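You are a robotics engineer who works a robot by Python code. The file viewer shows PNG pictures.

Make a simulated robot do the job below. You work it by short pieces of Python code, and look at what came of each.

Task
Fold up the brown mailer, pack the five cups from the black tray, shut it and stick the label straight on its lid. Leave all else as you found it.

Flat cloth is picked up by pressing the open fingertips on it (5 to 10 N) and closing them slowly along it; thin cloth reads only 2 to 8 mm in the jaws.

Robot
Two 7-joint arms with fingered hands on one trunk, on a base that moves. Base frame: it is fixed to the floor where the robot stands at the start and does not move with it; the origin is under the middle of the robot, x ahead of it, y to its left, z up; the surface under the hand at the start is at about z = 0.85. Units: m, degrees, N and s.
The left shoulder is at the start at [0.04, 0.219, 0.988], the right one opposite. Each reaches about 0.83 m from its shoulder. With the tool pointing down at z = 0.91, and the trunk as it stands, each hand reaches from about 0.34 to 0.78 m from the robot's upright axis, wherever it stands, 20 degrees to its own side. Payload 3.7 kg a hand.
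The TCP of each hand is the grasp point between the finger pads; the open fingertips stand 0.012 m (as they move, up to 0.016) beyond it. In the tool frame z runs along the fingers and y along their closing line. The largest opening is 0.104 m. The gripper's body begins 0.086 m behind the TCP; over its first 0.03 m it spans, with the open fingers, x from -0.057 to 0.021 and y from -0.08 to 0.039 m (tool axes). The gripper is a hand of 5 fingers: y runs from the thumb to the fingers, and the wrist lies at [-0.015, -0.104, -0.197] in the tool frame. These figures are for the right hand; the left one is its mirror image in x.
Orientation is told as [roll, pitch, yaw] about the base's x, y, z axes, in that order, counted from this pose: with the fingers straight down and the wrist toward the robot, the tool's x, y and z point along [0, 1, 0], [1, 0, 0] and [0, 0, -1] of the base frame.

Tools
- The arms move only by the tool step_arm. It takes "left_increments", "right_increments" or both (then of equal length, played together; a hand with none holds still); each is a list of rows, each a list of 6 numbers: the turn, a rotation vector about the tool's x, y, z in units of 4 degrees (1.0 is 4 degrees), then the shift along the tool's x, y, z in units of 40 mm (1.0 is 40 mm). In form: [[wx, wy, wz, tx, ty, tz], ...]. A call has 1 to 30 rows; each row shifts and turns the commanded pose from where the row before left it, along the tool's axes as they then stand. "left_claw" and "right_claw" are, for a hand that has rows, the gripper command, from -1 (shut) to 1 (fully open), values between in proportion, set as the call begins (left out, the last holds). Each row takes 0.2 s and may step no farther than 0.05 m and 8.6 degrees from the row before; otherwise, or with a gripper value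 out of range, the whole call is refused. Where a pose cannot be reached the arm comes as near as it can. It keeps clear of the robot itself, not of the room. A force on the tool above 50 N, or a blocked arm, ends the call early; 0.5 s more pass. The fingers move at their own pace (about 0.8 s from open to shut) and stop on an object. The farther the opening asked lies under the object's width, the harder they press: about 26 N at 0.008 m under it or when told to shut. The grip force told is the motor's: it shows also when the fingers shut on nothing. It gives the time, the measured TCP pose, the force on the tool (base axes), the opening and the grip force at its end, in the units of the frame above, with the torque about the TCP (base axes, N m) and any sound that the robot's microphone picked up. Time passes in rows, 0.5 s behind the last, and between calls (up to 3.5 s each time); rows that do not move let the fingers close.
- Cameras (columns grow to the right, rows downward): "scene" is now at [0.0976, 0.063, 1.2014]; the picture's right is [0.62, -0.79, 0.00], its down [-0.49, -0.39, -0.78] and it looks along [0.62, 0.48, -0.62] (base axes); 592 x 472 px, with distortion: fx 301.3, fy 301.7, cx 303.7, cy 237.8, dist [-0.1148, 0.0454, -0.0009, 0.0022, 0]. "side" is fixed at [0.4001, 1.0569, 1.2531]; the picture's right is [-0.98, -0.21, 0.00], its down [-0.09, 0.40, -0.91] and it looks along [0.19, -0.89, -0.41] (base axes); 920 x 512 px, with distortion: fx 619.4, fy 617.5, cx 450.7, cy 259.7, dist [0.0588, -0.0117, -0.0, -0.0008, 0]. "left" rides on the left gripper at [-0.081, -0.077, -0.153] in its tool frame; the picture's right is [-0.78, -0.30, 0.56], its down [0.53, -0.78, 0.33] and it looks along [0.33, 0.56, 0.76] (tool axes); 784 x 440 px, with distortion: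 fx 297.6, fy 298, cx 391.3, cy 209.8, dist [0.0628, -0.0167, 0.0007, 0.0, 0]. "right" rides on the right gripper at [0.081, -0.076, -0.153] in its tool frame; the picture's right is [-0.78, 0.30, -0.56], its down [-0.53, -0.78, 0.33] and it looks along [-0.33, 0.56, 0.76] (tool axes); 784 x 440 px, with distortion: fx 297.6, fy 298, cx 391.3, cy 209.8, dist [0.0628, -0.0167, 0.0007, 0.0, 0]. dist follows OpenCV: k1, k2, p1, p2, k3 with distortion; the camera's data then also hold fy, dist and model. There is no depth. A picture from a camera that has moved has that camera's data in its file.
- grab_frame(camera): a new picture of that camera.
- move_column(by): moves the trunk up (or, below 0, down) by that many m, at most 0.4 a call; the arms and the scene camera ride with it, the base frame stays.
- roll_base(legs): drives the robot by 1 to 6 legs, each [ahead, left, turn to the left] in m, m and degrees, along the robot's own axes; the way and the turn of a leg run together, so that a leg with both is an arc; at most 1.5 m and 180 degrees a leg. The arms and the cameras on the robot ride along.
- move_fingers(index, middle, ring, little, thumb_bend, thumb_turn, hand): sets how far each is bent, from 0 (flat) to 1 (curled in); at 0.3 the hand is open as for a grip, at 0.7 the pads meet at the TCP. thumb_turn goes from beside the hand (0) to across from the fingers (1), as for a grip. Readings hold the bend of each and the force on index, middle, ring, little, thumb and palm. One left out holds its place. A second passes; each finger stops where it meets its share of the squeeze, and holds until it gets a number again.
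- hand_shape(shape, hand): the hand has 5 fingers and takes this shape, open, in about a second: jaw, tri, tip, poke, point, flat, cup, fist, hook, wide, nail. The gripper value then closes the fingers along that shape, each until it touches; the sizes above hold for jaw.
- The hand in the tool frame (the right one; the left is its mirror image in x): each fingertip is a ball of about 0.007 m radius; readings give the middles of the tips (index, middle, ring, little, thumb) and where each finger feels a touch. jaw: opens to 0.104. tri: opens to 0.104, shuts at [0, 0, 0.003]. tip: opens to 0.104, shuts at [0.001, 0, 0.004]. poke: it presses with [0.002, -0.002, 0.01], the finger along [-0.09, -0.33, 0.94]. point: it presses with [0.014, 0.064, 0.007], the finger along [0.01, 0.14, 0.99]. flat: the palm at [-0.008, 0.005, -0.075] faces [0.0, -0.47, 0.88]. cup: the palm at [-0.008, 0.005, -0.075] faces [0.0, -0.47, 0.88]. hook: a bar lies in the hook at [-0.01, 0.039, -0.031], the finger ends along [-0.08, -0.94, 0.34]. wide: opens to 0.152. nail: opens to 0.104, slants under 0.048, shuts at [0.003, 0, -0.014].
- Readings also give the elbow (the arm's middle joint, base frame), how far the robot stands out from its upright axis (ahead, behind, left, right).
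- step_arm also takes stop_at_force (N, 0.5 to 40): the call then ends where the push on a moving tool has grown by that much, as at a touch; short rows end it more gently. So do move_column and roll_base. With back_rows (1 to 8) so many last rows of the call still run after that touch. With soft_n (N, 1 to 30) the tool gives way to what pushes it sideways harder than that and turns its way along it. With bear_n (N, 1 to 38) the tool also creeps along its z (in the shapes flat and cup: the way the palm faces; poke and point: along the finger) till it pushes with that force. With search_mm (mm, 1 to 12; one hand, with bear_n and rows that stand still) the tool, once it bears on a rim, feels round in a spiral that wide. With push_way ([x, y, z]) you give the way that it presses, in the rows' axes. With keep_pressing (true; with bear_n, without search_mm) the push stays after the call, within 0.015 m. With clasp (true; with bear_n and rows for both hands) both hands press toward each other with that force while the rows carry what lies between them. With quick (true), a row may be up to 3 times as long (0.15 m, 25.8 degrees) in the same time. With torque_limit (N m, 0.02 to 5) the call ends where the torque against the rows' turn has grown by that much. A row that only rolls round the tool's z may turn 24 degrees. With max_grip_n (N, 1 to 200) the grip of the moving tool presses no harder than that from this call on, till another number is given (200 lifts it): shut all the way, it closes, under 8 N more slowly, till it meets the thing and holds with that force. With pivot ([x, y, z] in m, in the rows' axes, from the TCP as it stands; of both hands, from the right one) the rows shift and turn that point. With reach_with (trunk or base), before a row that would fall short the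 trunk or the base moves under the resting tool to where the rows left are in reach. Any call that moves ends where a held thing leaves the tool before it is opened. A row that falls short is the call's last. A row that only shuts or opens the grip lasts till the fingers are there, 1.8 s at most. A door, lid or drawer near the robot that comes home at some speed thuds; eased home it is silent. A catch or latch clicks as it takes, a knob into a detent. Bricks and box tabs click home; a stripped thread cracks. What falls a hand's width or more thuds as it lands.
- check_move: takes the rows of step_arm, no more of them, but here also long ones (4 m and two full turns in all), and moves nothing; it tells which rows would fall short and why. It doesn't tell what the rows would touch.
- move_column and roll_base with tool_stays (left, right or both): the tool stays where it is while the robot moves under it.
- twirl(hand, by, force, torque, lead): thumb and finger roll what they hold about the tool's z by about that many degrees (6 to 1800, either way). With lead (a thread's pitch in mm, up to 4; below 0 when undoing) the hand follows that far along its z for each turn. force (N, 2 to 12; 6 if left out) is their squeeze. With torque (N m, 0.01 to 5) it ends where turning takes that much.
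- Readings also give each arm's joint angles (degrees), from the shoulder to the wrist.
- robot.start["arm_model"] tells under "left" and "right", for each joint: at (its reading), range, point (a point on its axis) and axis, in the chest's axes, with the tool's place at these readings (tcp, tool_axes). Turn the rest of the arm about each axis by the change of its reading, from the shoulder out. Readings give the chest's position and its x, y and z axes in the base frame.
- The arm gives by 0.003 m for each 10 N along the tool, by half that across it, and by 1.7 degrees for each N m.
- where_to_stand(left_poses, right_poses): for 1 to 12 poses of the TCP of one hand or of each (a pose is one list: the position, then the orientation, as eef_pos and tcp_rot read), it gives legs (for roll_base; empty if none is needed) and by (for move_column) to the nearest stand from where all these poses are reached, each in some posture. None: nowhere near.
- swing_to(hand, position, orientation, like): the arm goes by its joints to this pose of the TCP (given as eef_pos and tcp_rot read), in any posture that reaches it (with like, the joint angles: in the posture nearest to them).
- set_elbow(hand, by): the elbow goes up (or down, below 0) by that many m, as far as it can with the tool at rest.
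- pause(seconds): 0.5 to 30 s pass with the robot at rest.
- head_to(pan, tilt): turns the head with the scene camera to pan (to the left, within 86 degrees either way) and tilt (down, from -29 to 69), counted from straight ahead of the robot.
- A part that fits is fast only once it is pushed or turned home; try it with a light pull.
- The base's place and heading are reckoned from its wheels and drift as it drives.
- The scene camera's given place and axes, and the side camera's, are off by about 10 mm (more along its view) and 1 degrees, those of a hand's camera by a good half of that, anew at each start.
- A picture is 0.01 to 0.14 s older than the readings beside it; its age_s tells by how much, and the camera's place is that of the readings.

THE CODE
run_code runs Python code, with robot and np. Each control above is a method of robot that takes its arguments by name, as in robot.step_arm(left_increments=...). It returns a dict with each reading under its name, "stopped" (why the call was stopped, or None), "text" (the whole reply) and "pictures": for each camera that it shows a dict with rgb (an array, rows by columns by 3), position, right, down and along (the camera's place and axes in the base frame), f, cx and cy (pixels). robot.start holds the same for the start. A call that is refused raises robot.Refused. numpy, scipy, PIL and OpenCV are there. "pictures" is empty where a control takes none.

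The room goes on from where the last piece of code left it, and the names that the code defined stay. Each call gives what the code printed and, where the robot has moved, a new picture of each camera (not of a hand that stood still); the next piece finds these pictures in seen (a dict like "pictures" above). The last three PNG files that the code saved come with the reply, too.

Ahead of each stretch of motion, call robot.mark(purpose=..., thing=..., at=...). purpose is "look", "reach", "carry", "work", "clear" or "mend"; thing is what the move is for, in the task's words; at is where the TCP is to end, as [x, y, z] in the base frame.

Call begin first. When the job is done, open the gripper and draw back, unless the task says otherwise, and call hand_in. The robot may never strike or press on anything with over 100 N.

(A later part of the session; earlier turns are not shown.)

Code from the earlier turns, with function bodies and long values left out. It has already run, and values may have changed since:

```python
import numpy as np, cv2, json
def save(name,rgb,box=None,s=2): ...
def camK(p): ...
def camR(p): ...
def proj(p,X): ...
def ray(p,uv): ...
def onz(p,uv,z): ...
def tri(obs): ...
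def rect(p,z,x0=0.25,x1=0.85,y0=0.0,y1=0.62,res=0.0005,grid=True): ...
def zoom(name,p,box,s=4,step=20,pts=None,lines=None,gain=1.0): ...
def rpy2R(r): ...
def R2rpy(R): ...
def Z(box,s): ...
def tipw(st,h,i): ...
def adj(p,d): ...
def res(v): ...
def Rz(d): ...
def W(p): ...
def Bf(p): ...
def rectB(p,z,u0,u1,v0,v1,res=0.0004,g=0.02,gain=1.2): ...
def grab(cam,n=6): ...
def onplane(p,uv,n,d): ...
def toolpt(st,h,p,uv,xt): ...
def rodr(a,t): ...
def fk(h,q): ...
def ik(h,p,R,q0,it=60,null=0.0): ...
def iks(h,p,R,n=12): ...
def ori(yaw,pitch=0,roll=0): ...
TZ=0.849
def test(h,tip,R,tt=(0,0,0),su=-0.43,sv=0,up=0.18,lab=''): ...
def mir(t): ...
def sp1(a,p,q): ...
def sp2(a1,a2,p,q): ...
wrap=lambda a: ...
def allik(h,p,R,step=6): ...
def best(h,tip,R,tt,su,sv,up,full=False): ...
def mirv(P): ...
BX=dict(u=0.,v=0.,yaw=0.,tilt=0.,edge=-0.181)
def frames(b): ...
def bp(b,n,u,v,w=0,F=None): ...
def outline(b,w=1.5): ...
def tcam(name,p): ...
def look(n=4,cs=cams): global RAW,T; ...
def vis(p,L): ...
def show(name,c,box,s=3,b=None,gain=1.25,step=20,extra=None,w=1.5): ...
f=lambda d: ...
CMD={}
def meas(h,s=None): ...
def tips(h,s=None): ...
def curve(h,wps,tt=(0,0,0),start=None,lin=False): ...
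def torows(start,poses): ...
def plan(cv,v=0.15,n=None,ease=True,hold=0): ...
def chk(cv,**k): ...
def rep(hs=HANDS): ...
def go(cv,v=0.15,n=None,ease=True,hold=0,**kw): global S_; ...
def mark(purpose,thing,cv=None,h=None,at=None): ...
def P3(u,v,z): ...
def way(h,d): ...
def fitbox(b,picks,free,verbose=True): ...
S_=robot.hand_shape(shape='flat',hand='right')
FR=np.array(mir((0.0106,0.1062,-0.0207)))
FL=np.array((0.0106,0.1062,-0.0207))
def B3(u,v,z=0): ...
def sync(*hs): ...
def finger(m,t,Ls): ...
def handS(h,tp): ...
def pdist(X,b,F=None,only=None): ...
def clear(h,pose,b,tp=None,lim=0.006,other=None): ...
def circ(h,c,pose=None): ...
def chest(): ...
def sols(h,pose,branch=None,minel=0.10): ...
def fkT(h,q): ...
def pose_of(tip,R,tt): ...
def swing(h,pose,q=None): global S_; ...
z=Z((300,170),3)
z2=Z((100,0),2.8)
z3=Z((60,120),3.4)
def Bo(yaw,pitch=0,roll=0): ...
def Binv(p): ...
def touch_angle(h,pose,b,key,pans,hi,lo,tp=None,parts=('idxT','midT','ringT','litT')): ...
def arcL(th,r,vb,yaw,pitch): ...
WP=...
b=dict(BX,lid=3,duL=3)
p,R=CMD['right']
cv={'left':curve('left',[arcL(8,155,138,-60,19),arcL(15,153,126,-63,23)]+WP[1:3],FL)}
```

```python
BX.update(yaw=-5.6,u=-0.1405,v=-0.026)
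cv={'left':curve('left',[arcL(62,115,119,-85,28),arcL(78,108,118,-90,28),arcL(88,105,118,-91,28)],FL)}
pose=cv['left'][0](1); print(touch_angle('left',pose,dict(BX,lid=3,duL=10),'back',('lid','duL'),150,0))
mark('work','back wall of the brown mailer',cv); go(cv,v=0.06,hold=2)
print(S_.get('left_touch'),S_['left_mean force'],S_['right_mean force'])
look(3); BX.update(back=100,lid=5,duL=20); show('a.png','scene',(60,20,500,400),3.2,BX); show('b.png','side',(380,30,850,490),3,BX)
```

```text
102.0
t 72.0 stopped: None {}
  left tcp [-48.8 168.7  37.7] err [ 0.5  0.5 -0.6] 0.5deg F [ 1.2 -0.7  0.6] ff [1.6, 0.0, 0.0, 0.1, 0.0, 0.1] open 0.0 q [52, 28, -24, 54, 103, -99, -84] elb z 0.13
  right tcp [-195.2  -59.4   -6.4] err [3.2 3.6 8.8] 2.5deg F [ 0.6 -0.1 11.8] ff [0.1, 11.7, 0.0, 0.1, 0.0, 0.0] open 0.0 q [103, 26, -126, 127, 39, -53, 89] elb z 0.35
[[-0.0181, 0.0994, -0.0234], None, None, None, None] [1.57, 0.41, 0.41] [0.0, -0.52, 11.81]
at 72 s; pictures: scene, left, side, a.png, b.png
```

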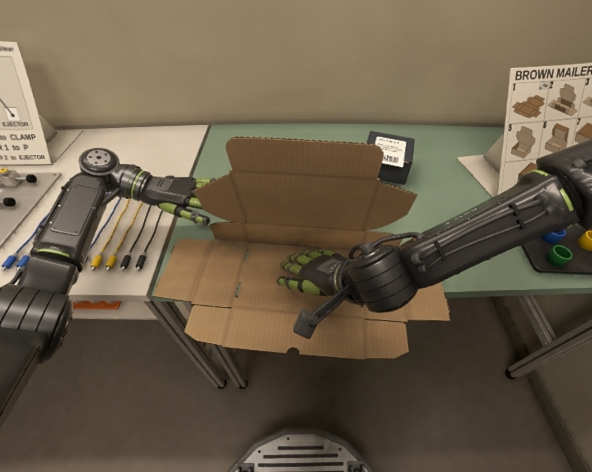

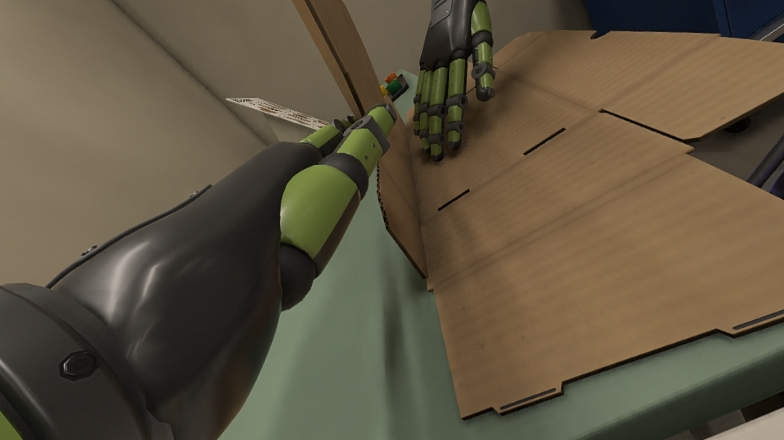

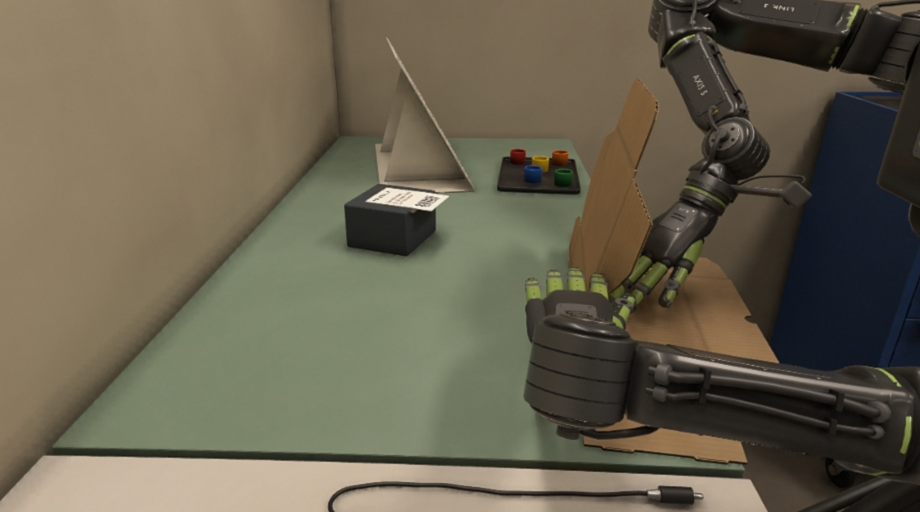

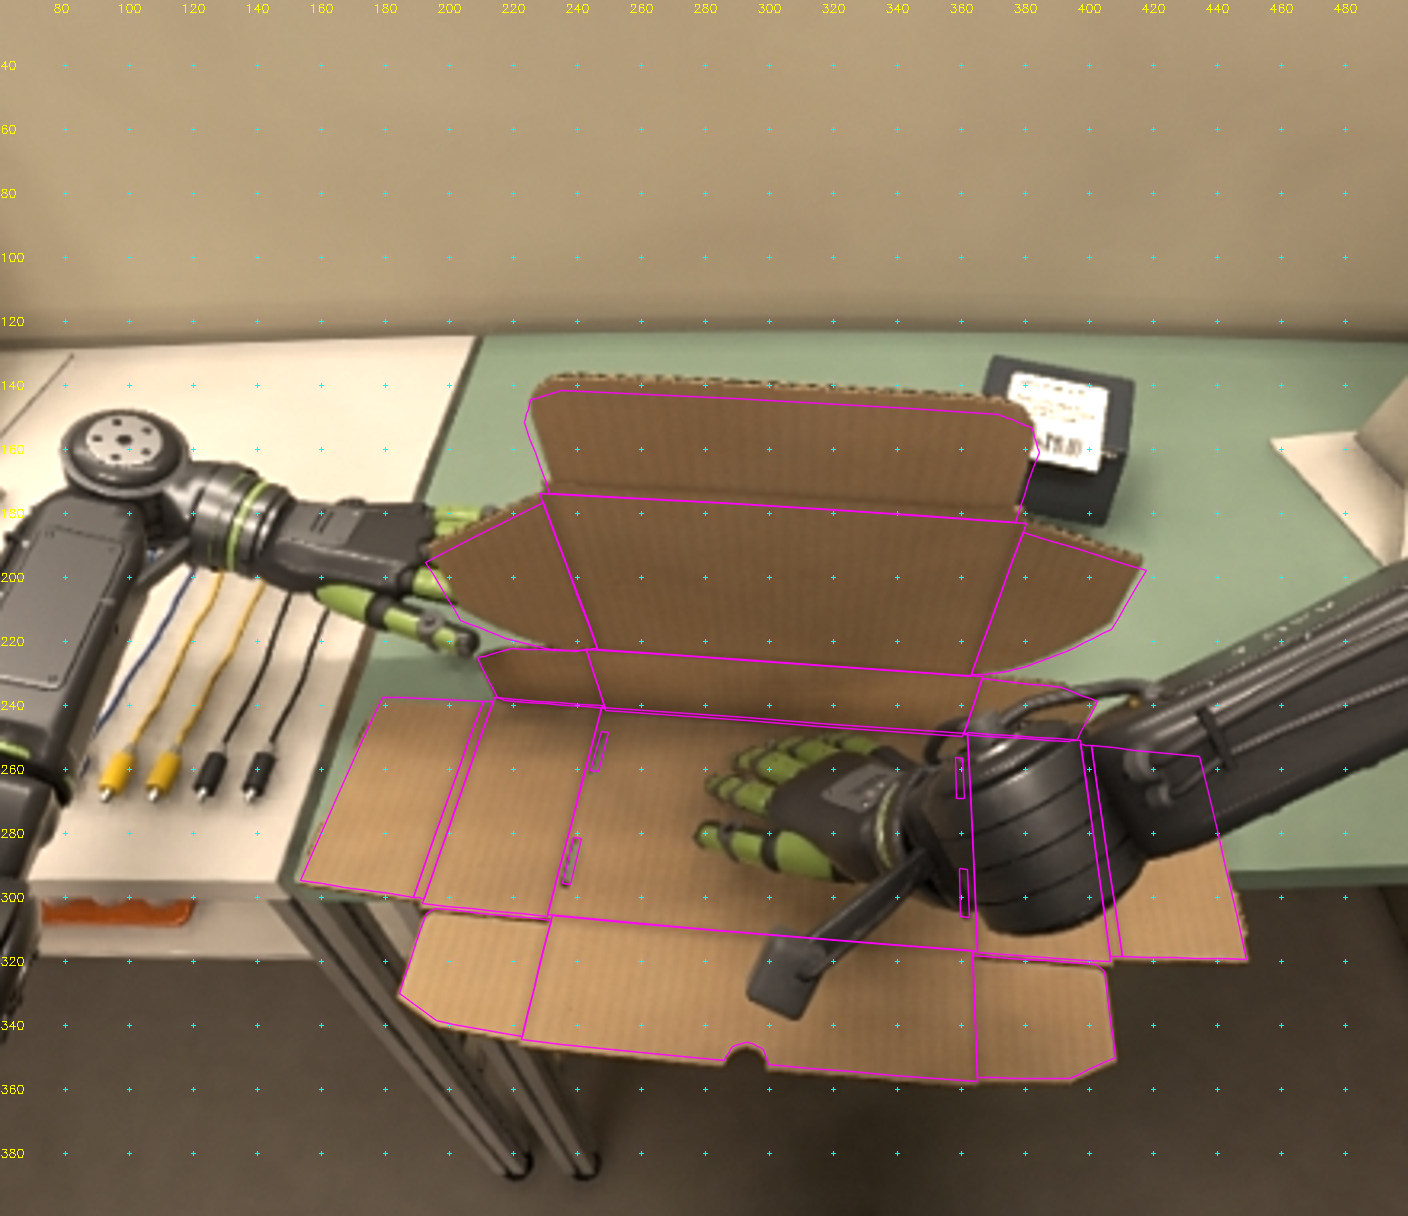

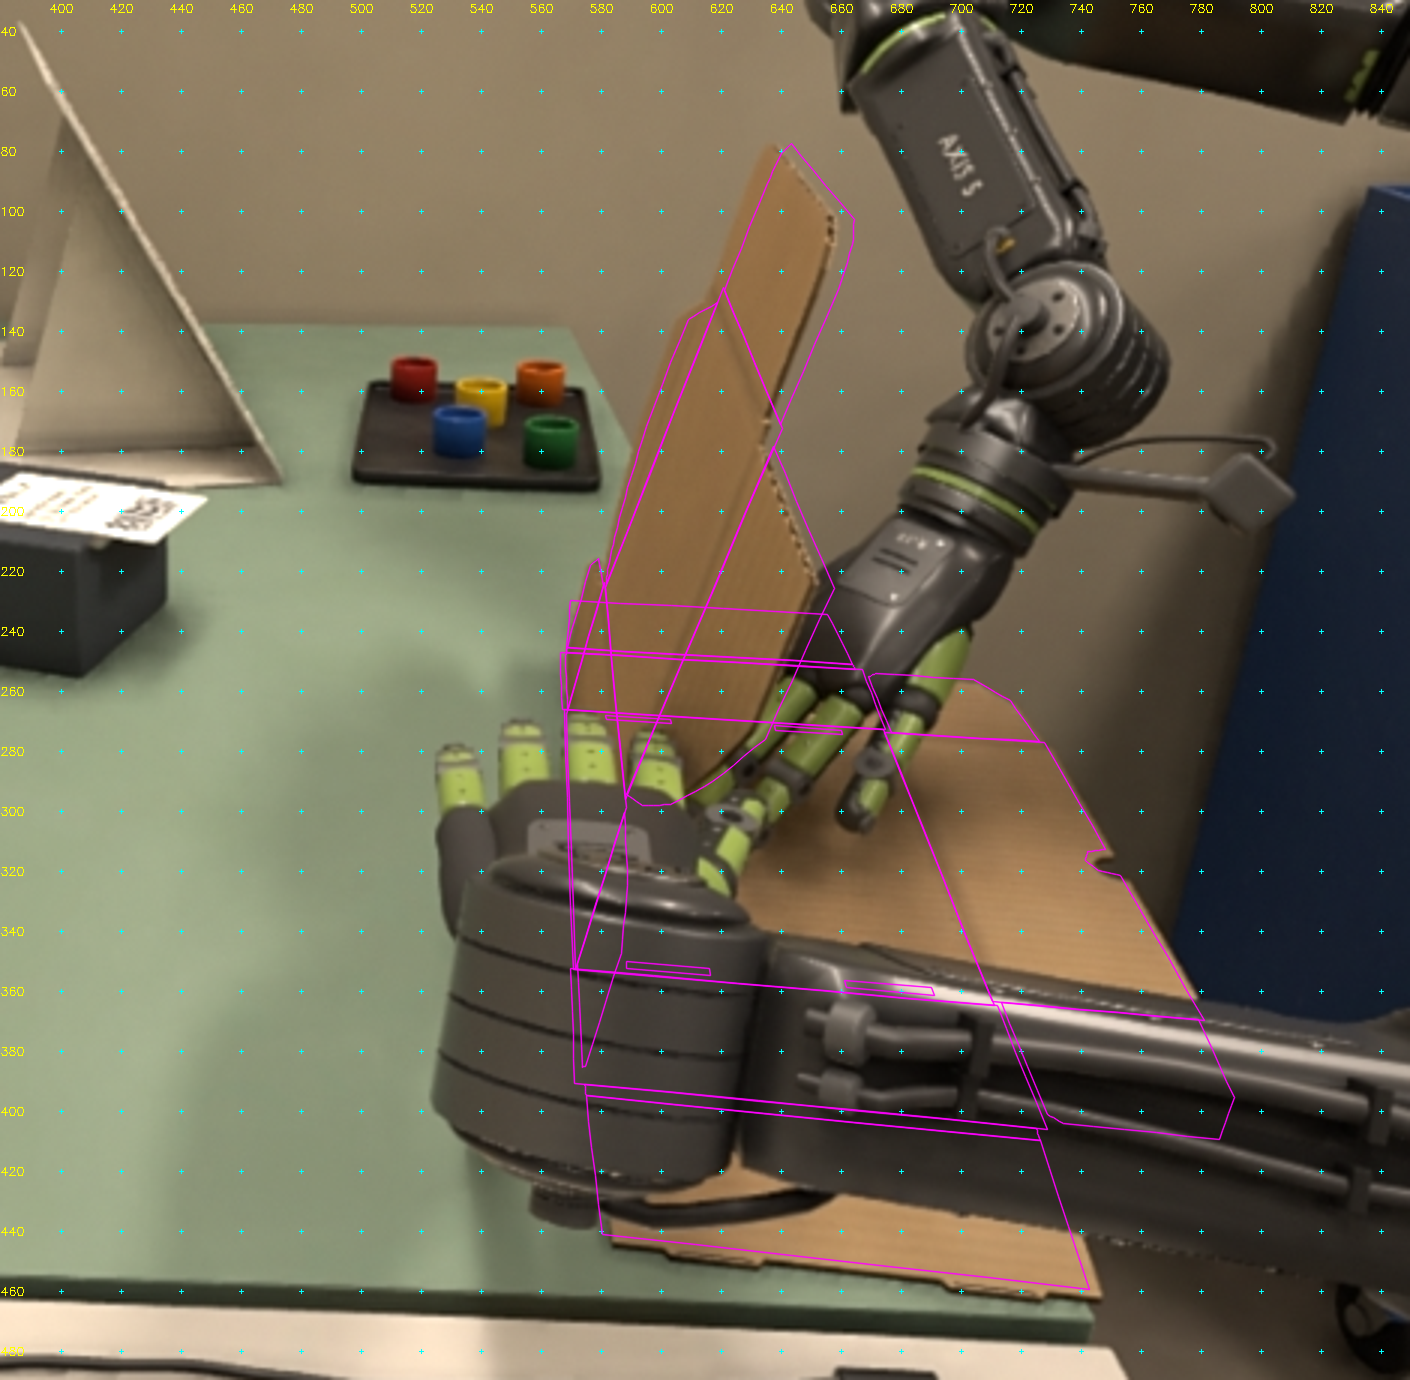

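```python
cv={'left':curve('left',[arcL(76,106,119,-90,28),arcL(64,112,122,-86,28)],FL)}
mark('clear','back wall of the brown mailer',cv); go(cv,v=0.06,hold=2)
print(S_.get('left_touch'),S_['left_mean force'],S_['right_mean force'])
look(3); BX.update(back=80,lid=1,duL=12); show('a.png','left',(200,0,784,440),2.6,BX); show('b.png','side',(380,30,850,490),3,BX)
```

```text
t 73.7 stopped: None {}
  left tcp [-11.3 167.3  33.1] err [-0.2 -0.1 -0.9] 0.3deg F [ 1.2  0.2 -0.4] ff [1.1, 0.1, 0.1, 0.1, 0.0, 0.0] open 0.0961 q [57, 25, -25, 41, 100, -96, -89] elb z 0.16
  right tcp [-196.2  -60.3   -7.4] err [2.2 2.7 7.8] 2.7deg F [-1.  -1.5 13. ] ff [0.1, 12.1, 0.0, 0.1, 0.0, 0.0] open 0.0 q [103, 26, -126, 127, 38, -53, 89] elb z 0.35
[[-0.0187, 0.0959, -0.024], None, None, None, None] [1.19, -0.16, -0.37] [-0.63, -1.08, 11.97]
at 74 s; pictures: scene, left, side, a.png, b.png
```

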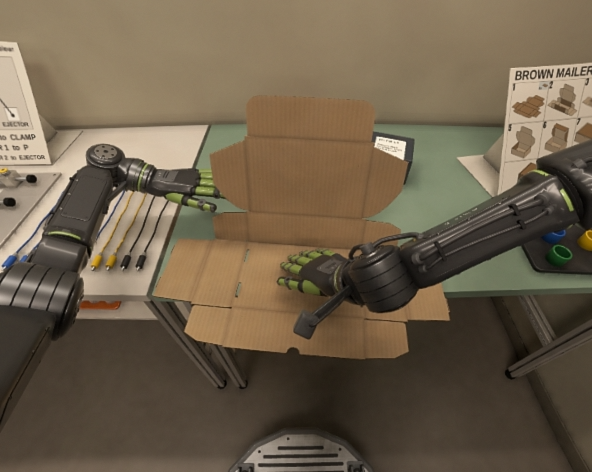

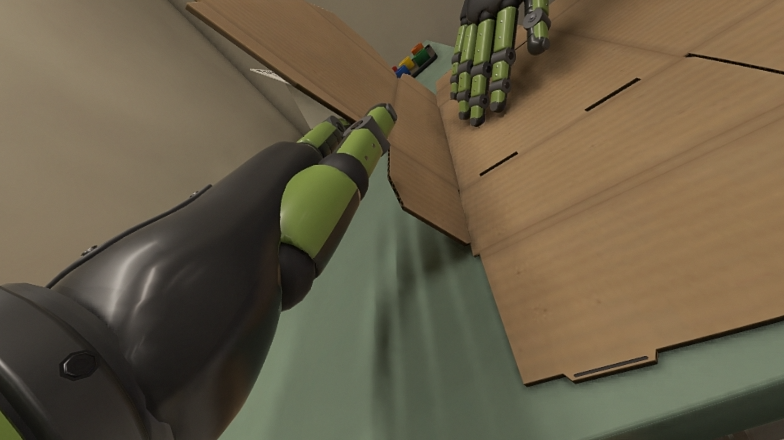

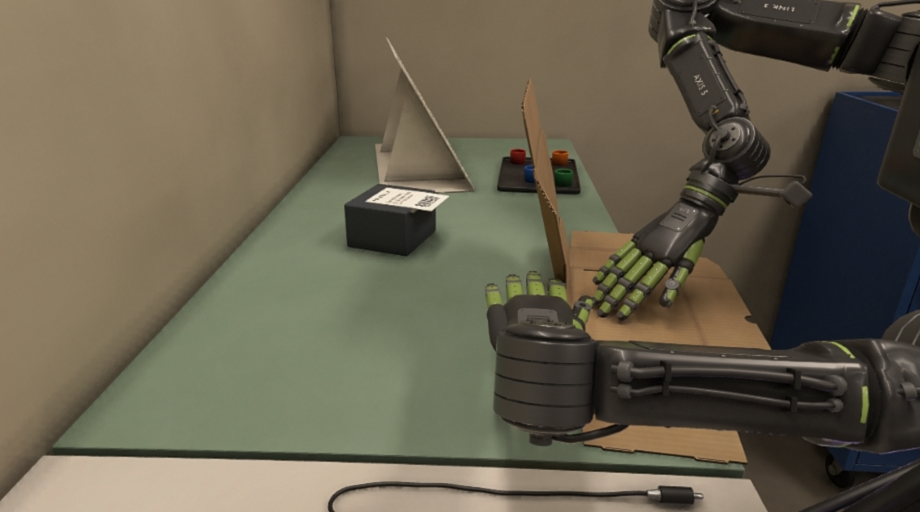

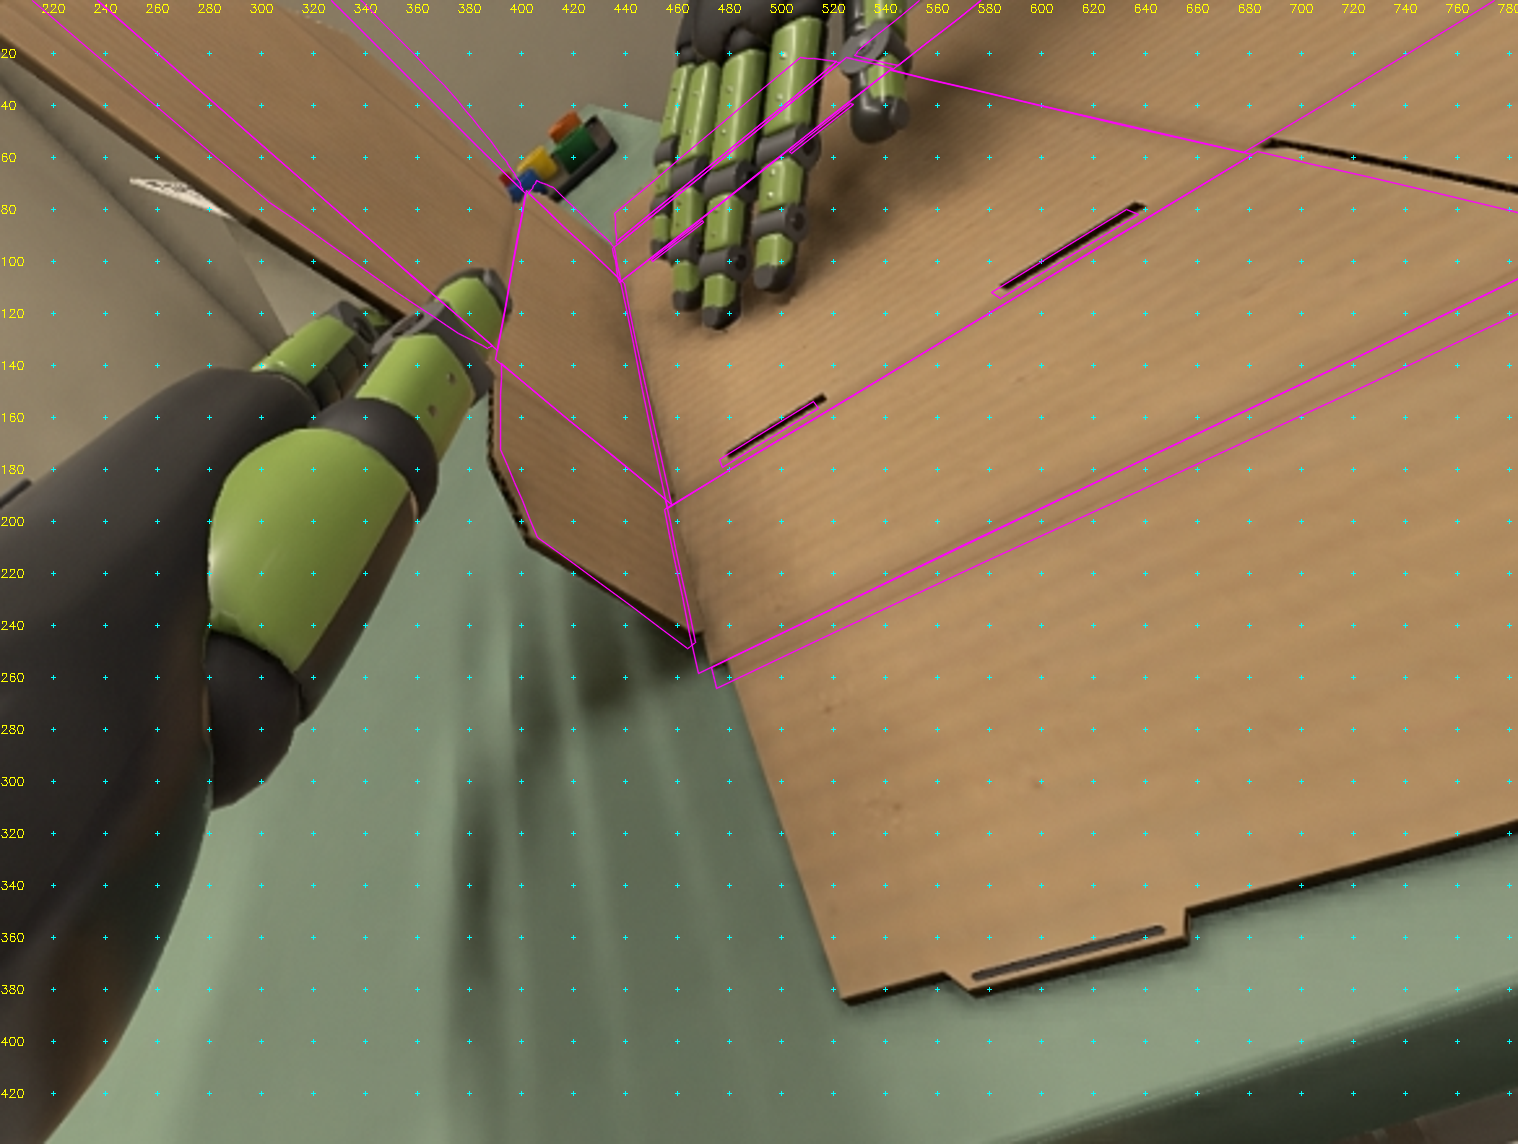

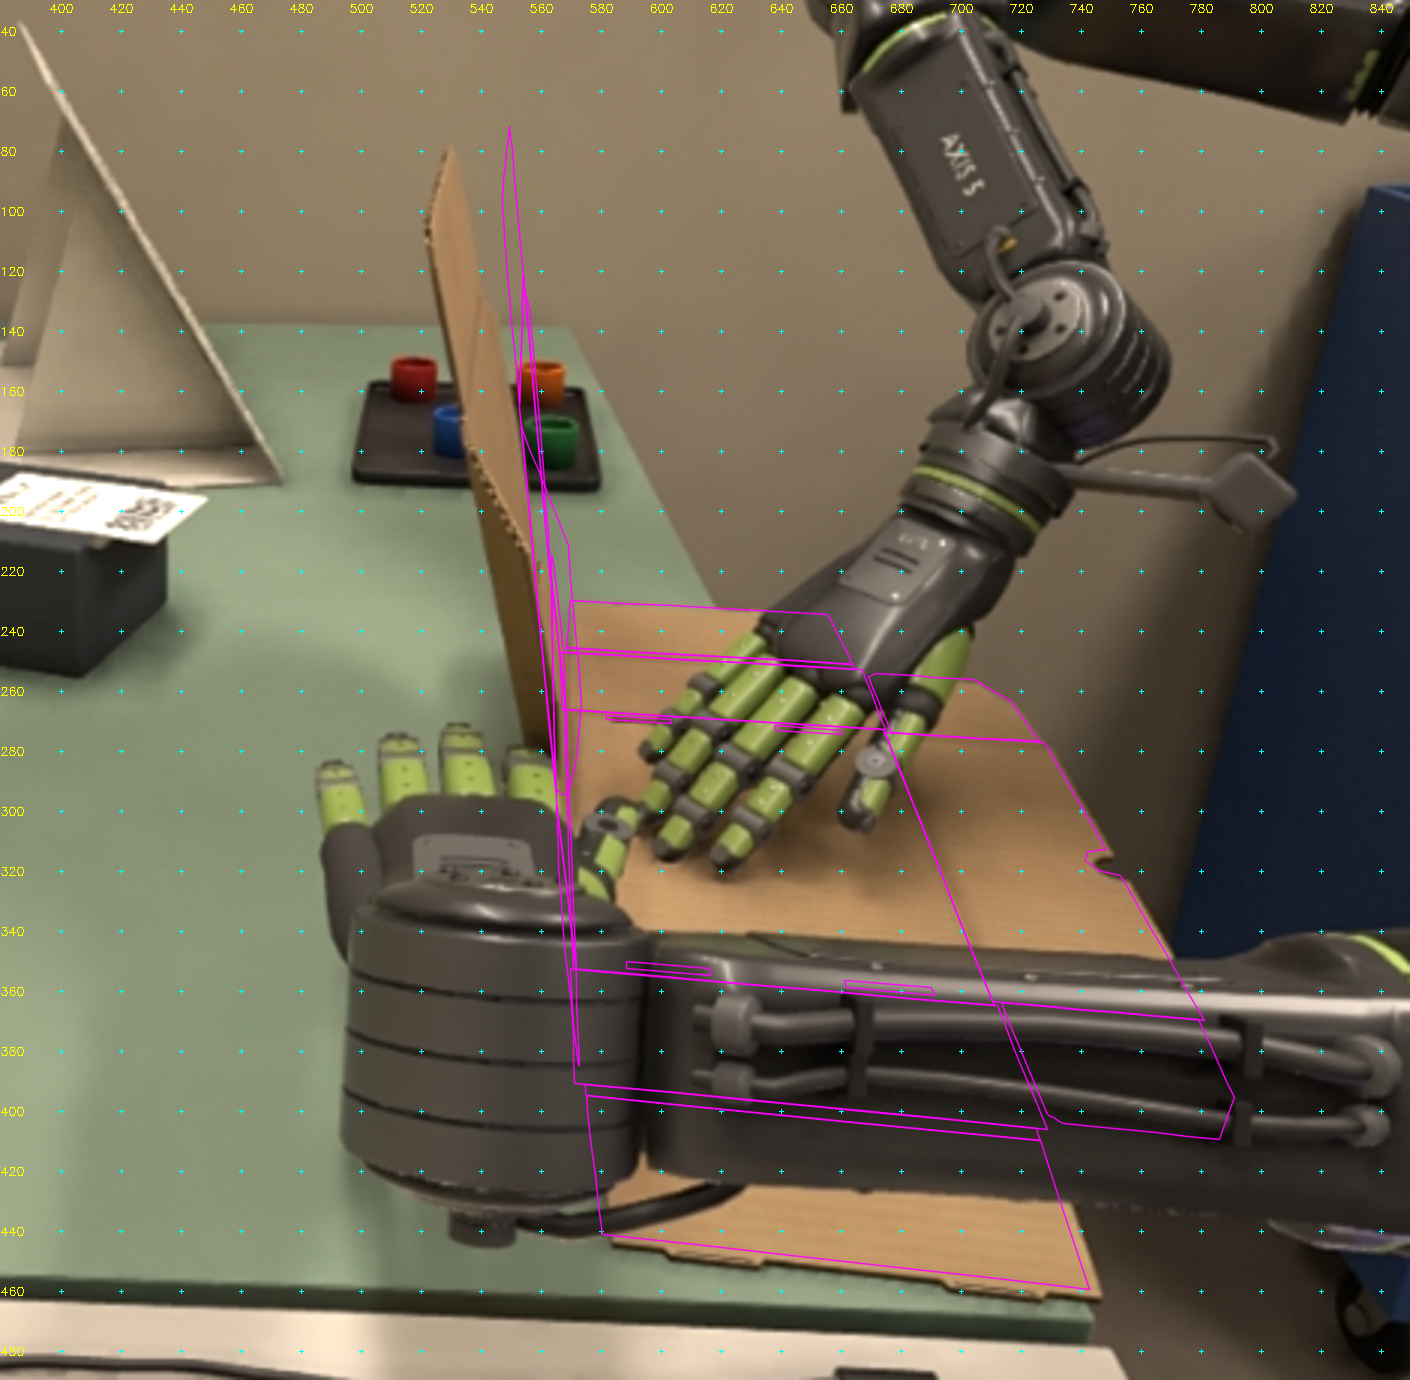

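```python
for i in range(2):
    S_=robot.pause(seconds=2); print(S_['clock'],S_['left_finger forces'],S_['left_ft_force'],S_.get('left_mean force'),S_['left_ft_torque'])
z=Z((380,30),3)
fitbox(BX,[('side','tuck',370,-86,0,z(450,146)),('side','tuck',370,86,0,z(428,232)),('side','duL',272,175,0,z(530,550)),('left','beL',132.3,191,0,Z((200,0),2.6)(527,543)),('left','beL',145.3,166,0,Z((200,0),2.6)(490,455))],['back','lid','duL'])
```

```text
75.7 [1.5, 0.0, 0.1, 0.0, 0.0, 0.0] [1.1, 1.0, -1.7] [1.25, 0.51, -0.49] [0.06, 0.09, 0.1]
77.7 [0.8, 0.1, 0.1, 0.0, 0.0, 0.0] [1.2, 0.2, -0.3] [1.32, 0.42, -0.44] [0.0, 0.09, 0.07]
{'back': 78.6651, 'lid': -3.5119, 'duL': 15.2455} [-0.4 -2.7 -0.  -7.5 -0.2 -1.6  0.9  0.4  0.7  0.8]
at 78 s; pictures: scene, side
```

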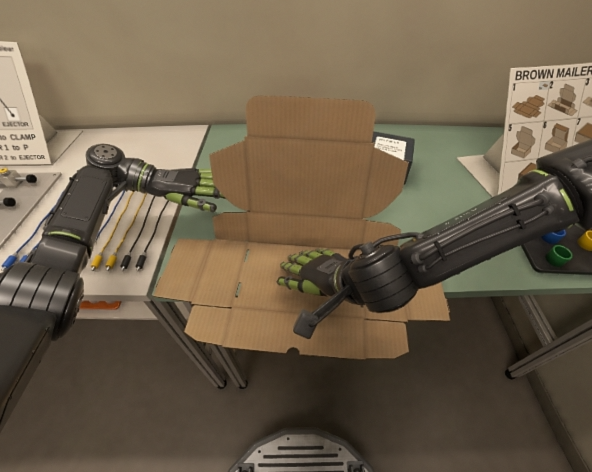

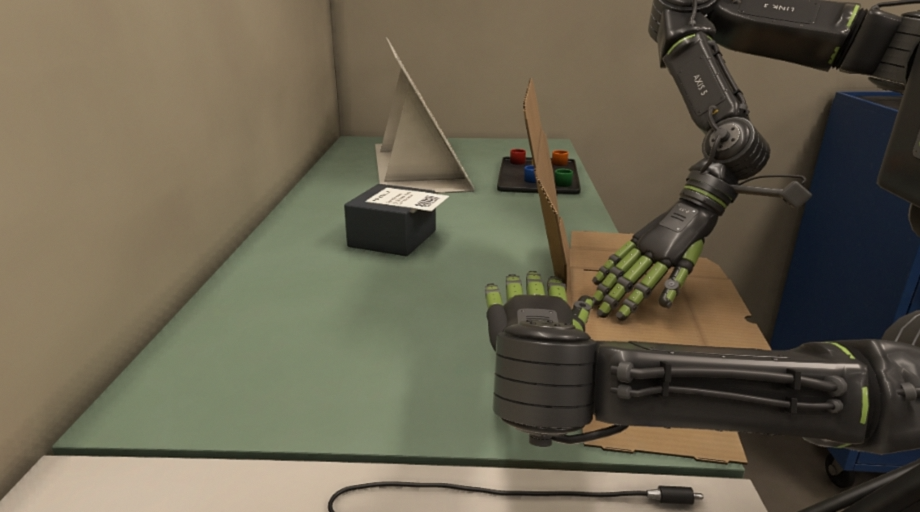

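```python
cv={'left':curve('left',[arcL(45,132,126,-78,28),arcL(28,152,134,-70,26),arcL(15,162,138,-64,22)],FL)}
r=chk(cv,v=0.08)
mark('clear','back wall of the brown mailer',cv); go(cv,v=0.08,hold=3)
print(S_.get('left_touch'),S_['left_mean force'],S_['right_mean force'])
look(3); BX.update(back=30,lid=0,duL=14); show('a.png','scene',(60,60,500,400),3.4,BX); show('b.png','side',(330,100,850,490),3,BX)
```

```text
rows 9 every row is in reach
left fingertips at the last pose, as now bent (base frame): [[0.528, 0.445, 0.893], [0.553, 0.445, 0.891], [0.568, 0.465, 0.892], [0.575, 0.498, 0.896], [0.482, 0.47, 0.899]]
t 80.1 stopped: None {}
  left tcp [ 63.6 171.5 -15.4] err [-0.4  1.7  0.1] 0.2deg F [-0.2  0.1 -0.6] ff [0.0, 0.0, 0.0, 0.0, 0.1, 0.0] open 0.0001 q [59, 21, -26, 33, 91, -76, -84] elb z 0.16
  right tcp [-195.8  -60.1   -7.5] err [2.6 2.9 7.7] 2.8deg F [ 0.6 -1.  12.1] ff [0.0, 11.8, 0.0, 0.1, 0.1, 0.0] open 0.0 q [103, 26, -126, 127, 39, -53, 89] elb z 0.35
None [0.12, -0.21, -0.11] [0.21, -0.65, 11.93]
at 80 s; pictures: scene, left, side, a.png, b.png
```

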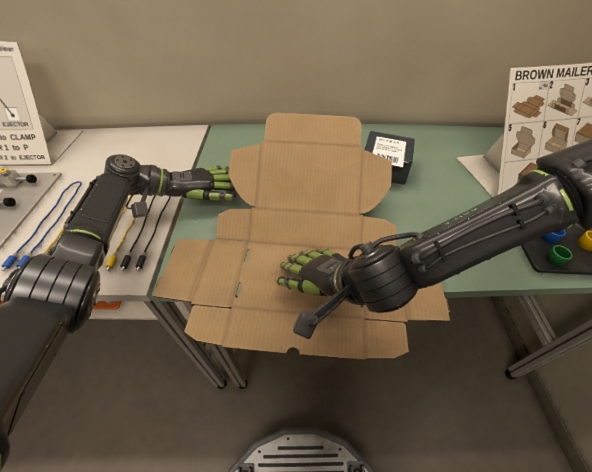

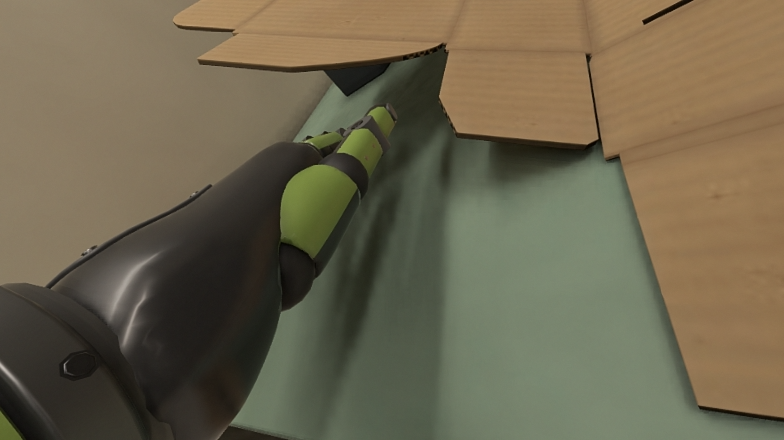

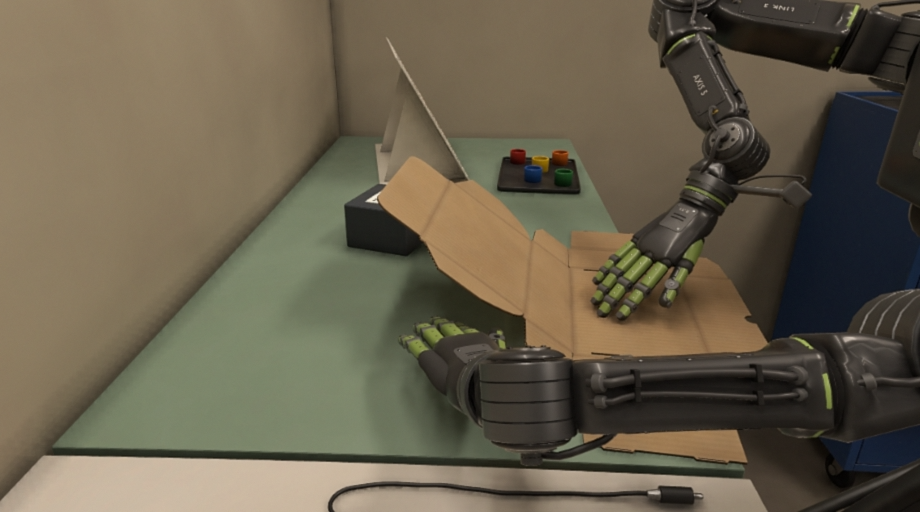

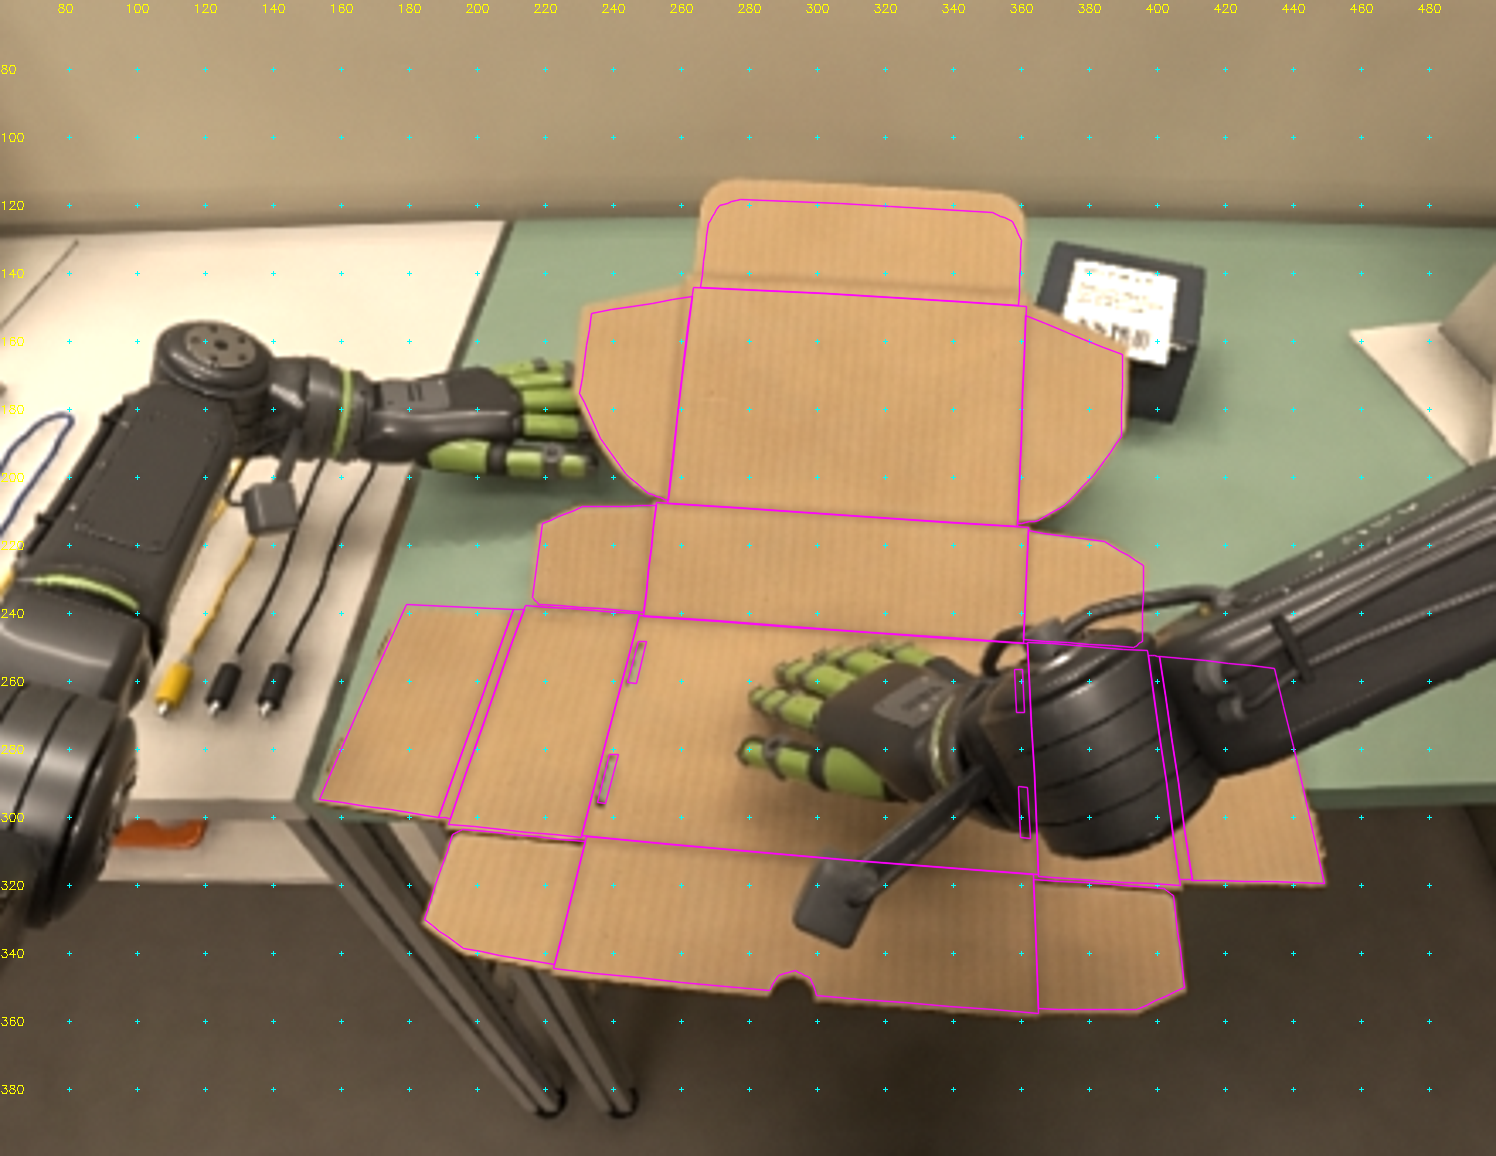

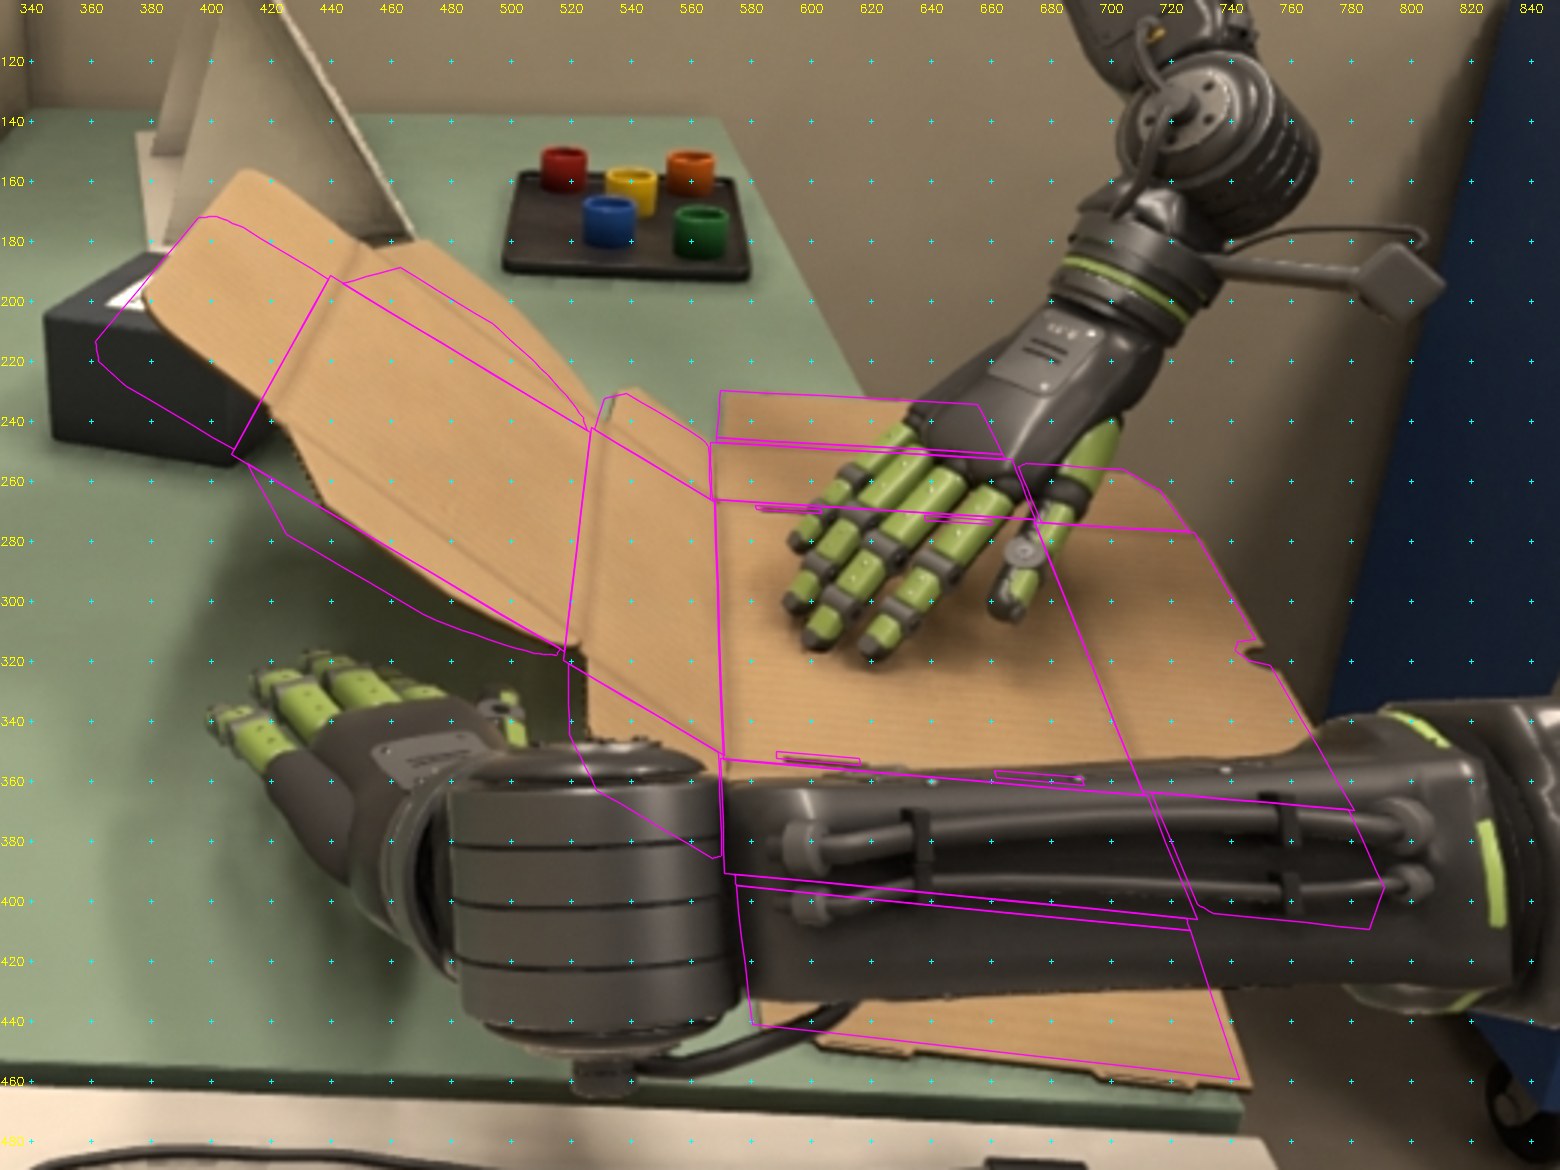

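```python
BX.update(back=35,lid=1,duL=14)
def arcL(th,r,vb,yaw,pitch,roll=0): 
    a=np.radians(th); return (B3(77.3+r*np.cos(a),vb,1.5+r*np.sin(a)),Bo(yaw,pitch,roll))
WP=[arcL(35,165,138,-68,27),arcL(55,165,138,-76,28),arcL(75,165,138,-85,28),arcL(95,165,138,-90,26),arcL(115,165,138,-90,20,-8),arcL(135,163,138,-90,14,-14),arcL(152,160,138,-90,8,-14),arcL(168,158,138,-90,3,-8)]
cvL={'left':curve('left',WP,FL)}
HR=pose_of(B3(28,-214,9),Bo(85,-5,-2),FR)
for s in np.linspace(0.1,1,13):
    pose=cvL['left'][0](s); a=touch_angle('left',pose,dict(BX,duL=18),'back',('lid','duL'),185,0); b=dict(BX,back=a,duL=18)
    print(round(s,2),a,clear('left',pose,b,lim=0.003),[round(x[0]) for x in sols('left',pose,False)[:1]],{k:v for k,v in clear('right',HR,b,lim=0.008).items() if 'inR' not in k and 'table' not in k and 'topR' not in k})
r=chk(cvL,v=0.11)
p,R=CMD['right']; t0=p+R@FR
cvR={'right':curve('right',[(t0+[0,0,0.022],None),(B3(25,-100,40),Bo(62,-5,-2)),(B3(28,-205,28),Bo(83,-5,-2)),(B3(28,-214,14),Bo(85,-5,-2))],FR)}
r=chk(cvR,v=0.15); print([clear('right',cvR['right'][0](s),BX) for s in(.2,.4,.6,.8)],np.round((t0-[0,0,TZ])*1e3,1))
```

```text
0.1 37.0 {'idx/duL': -8, 'idxT/duL': -1} [34] {}
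0.18 49.0 {'idx/duL': -5, 'idxT/duL': 0} [37] {}
0.25 60.0 {'idx/duL': -4, 'idxT/duL': -2} [35] {}
0.32 71.0 {'idx/duL': -2, 'idxT/duL': -2} [32] {}
0.4 82.0 {'idx/duL': 0, 'idxT/duL': -2} [29] {}
0.48 94.0 {'idxT/duL': 0} [29] {}
0.55 105.0 {'idxT/duL': -1} [29] {}
0.62 116.0 {'idxT/duL': 0} [29] {}
0.7 126.0 {'idxT/duL': 0} [31] {}
0.77 136.0 {'idxT/duL': 0} [31] {}
0.85 146.0 {'idxT/duL': 0} [33] {}
0.92 156.0 {'idxT/duL': 0, 'midT/duL': -1} [38] {}
1.0 168.0 {'midT/duL': 0} [43] {}
rows 20 every row is in reach
left fingertips at the last pose, as now bent (base frame): [[0.219, 0.441, 0.885], [0.241, 0.429, 0.881], [0.264, 0.44, 0.882], [0.286, 0.464, 0.891], [0.192, 0.477, 0.913]]
rows 11 every row is in reach
right fingertips at the last pose, as now bent (base frame): [[0.344, 0.075, 0.867], [0.367, 0.083, 0.861], [0.388, 0.074, 0.868], [0.41, 0.053, 0.882], [0.313, 0.038, 0.892]]
[{}, {}, {}, {}] [-104.4   -9.6   -3.5]
at 80 s; pictures: scene, side
```

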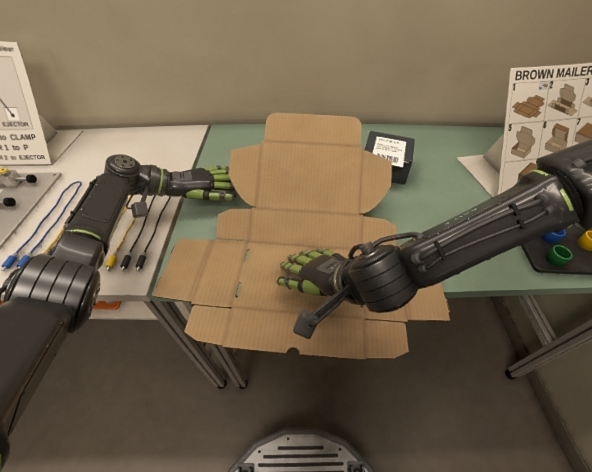

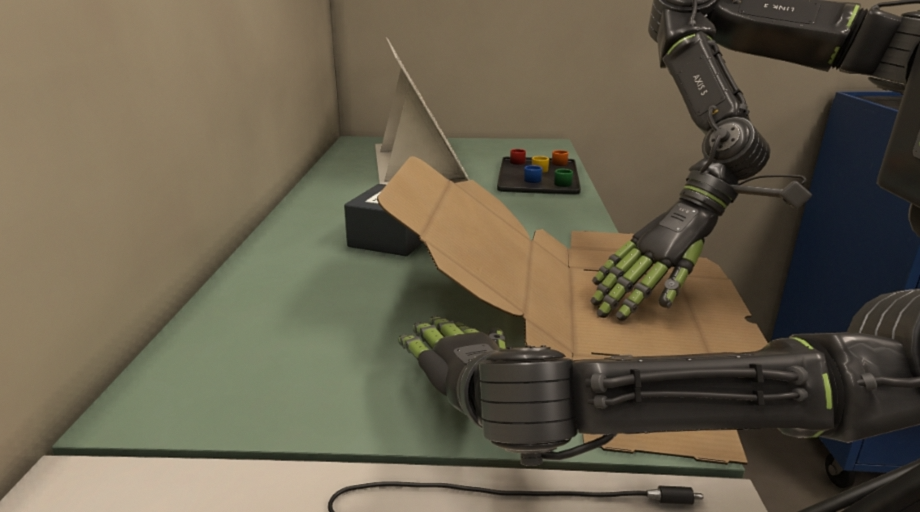

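```python
cvR={'right':curve('right',[(t0+[0,0,0.022],None),(B3(25,-100,40),Bo(62,-5,-2)),(B3(30,-205,28),Bo(83,-5,-2)),(B3(30,-214,14),Bo(85,-5,-2)),(B3(30,-214,-6),None)],FR)}
mark('reach','brown mailer',cvR); go(cvR,v=0.14)
cvL={'left':curve('left',WP[:6],FL)}
mark('work','back wall of the brown mailer',cvL); go(cvL,v=0.11,hold=3)
print(S_.get('left_touch'),S_['left_mean force'],S_['right_mean force'])
look(3); BX.update(back=142,lid=2,duL=18); show('a.png','scene',(60,120,500,460),3.4,BX); show('b.png','side',(400,100,920,490),3,BX)
```

```text
t 83.0 stopped: None {}
  left tcp [ 63.1 170.4 -15.6] err [-1.   0.6 -0.1] 0.2deg F [-0.   0.4 -0.8] ff [0.1, 0.0, 0.1, 0.0, 0.0, 0.0] open 0.0001 q [59, 20, -26, 32, 91, -76, -85] elb z 0.16
  right tcp [-160.7 -347.1  -12.7] err [ 0.6 -1.3  5. ] 2.4deg F [-1.9 -3.4 12.8] ff [3.1, 8.2, 1.3, 0.0, 0.0, 0.0] open 0.0 q [95, 74, -117, 100, 122, -50, -71] elb z 0.30
t 88.0 stopped: None {}
  left tcp [-178.5  215.2   75.5] err [-2.   0.5  0.6] 0.5deg F [0.3 1.6 0.8] ff [1.2, 0.0, 0.0, 0.0, 0.1, 0.1] open 0.0001 q [42, 48, -27, 89, 112, -101, -56] elb z 0.15
  right tcp [-160.  -345.6   -8.2] err [1.4 0.2 9.5] 3.4deg F [ 0.  -0.5 16.6] ff [0.0, 16.3, 0.0, 0.1, 0.0, 0.1] open 0.0 q [95, 74, -116, 100, 123, -50, -73] elb z 0.30
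[[-0.0173, 0.1024, -0.0227], None, None, None, None] [0.59, 0.85, 0.06] [-0.27, 0.27, 15.94]
at 88 s; pictures: scene, right, left, side, a.png, b.png
```

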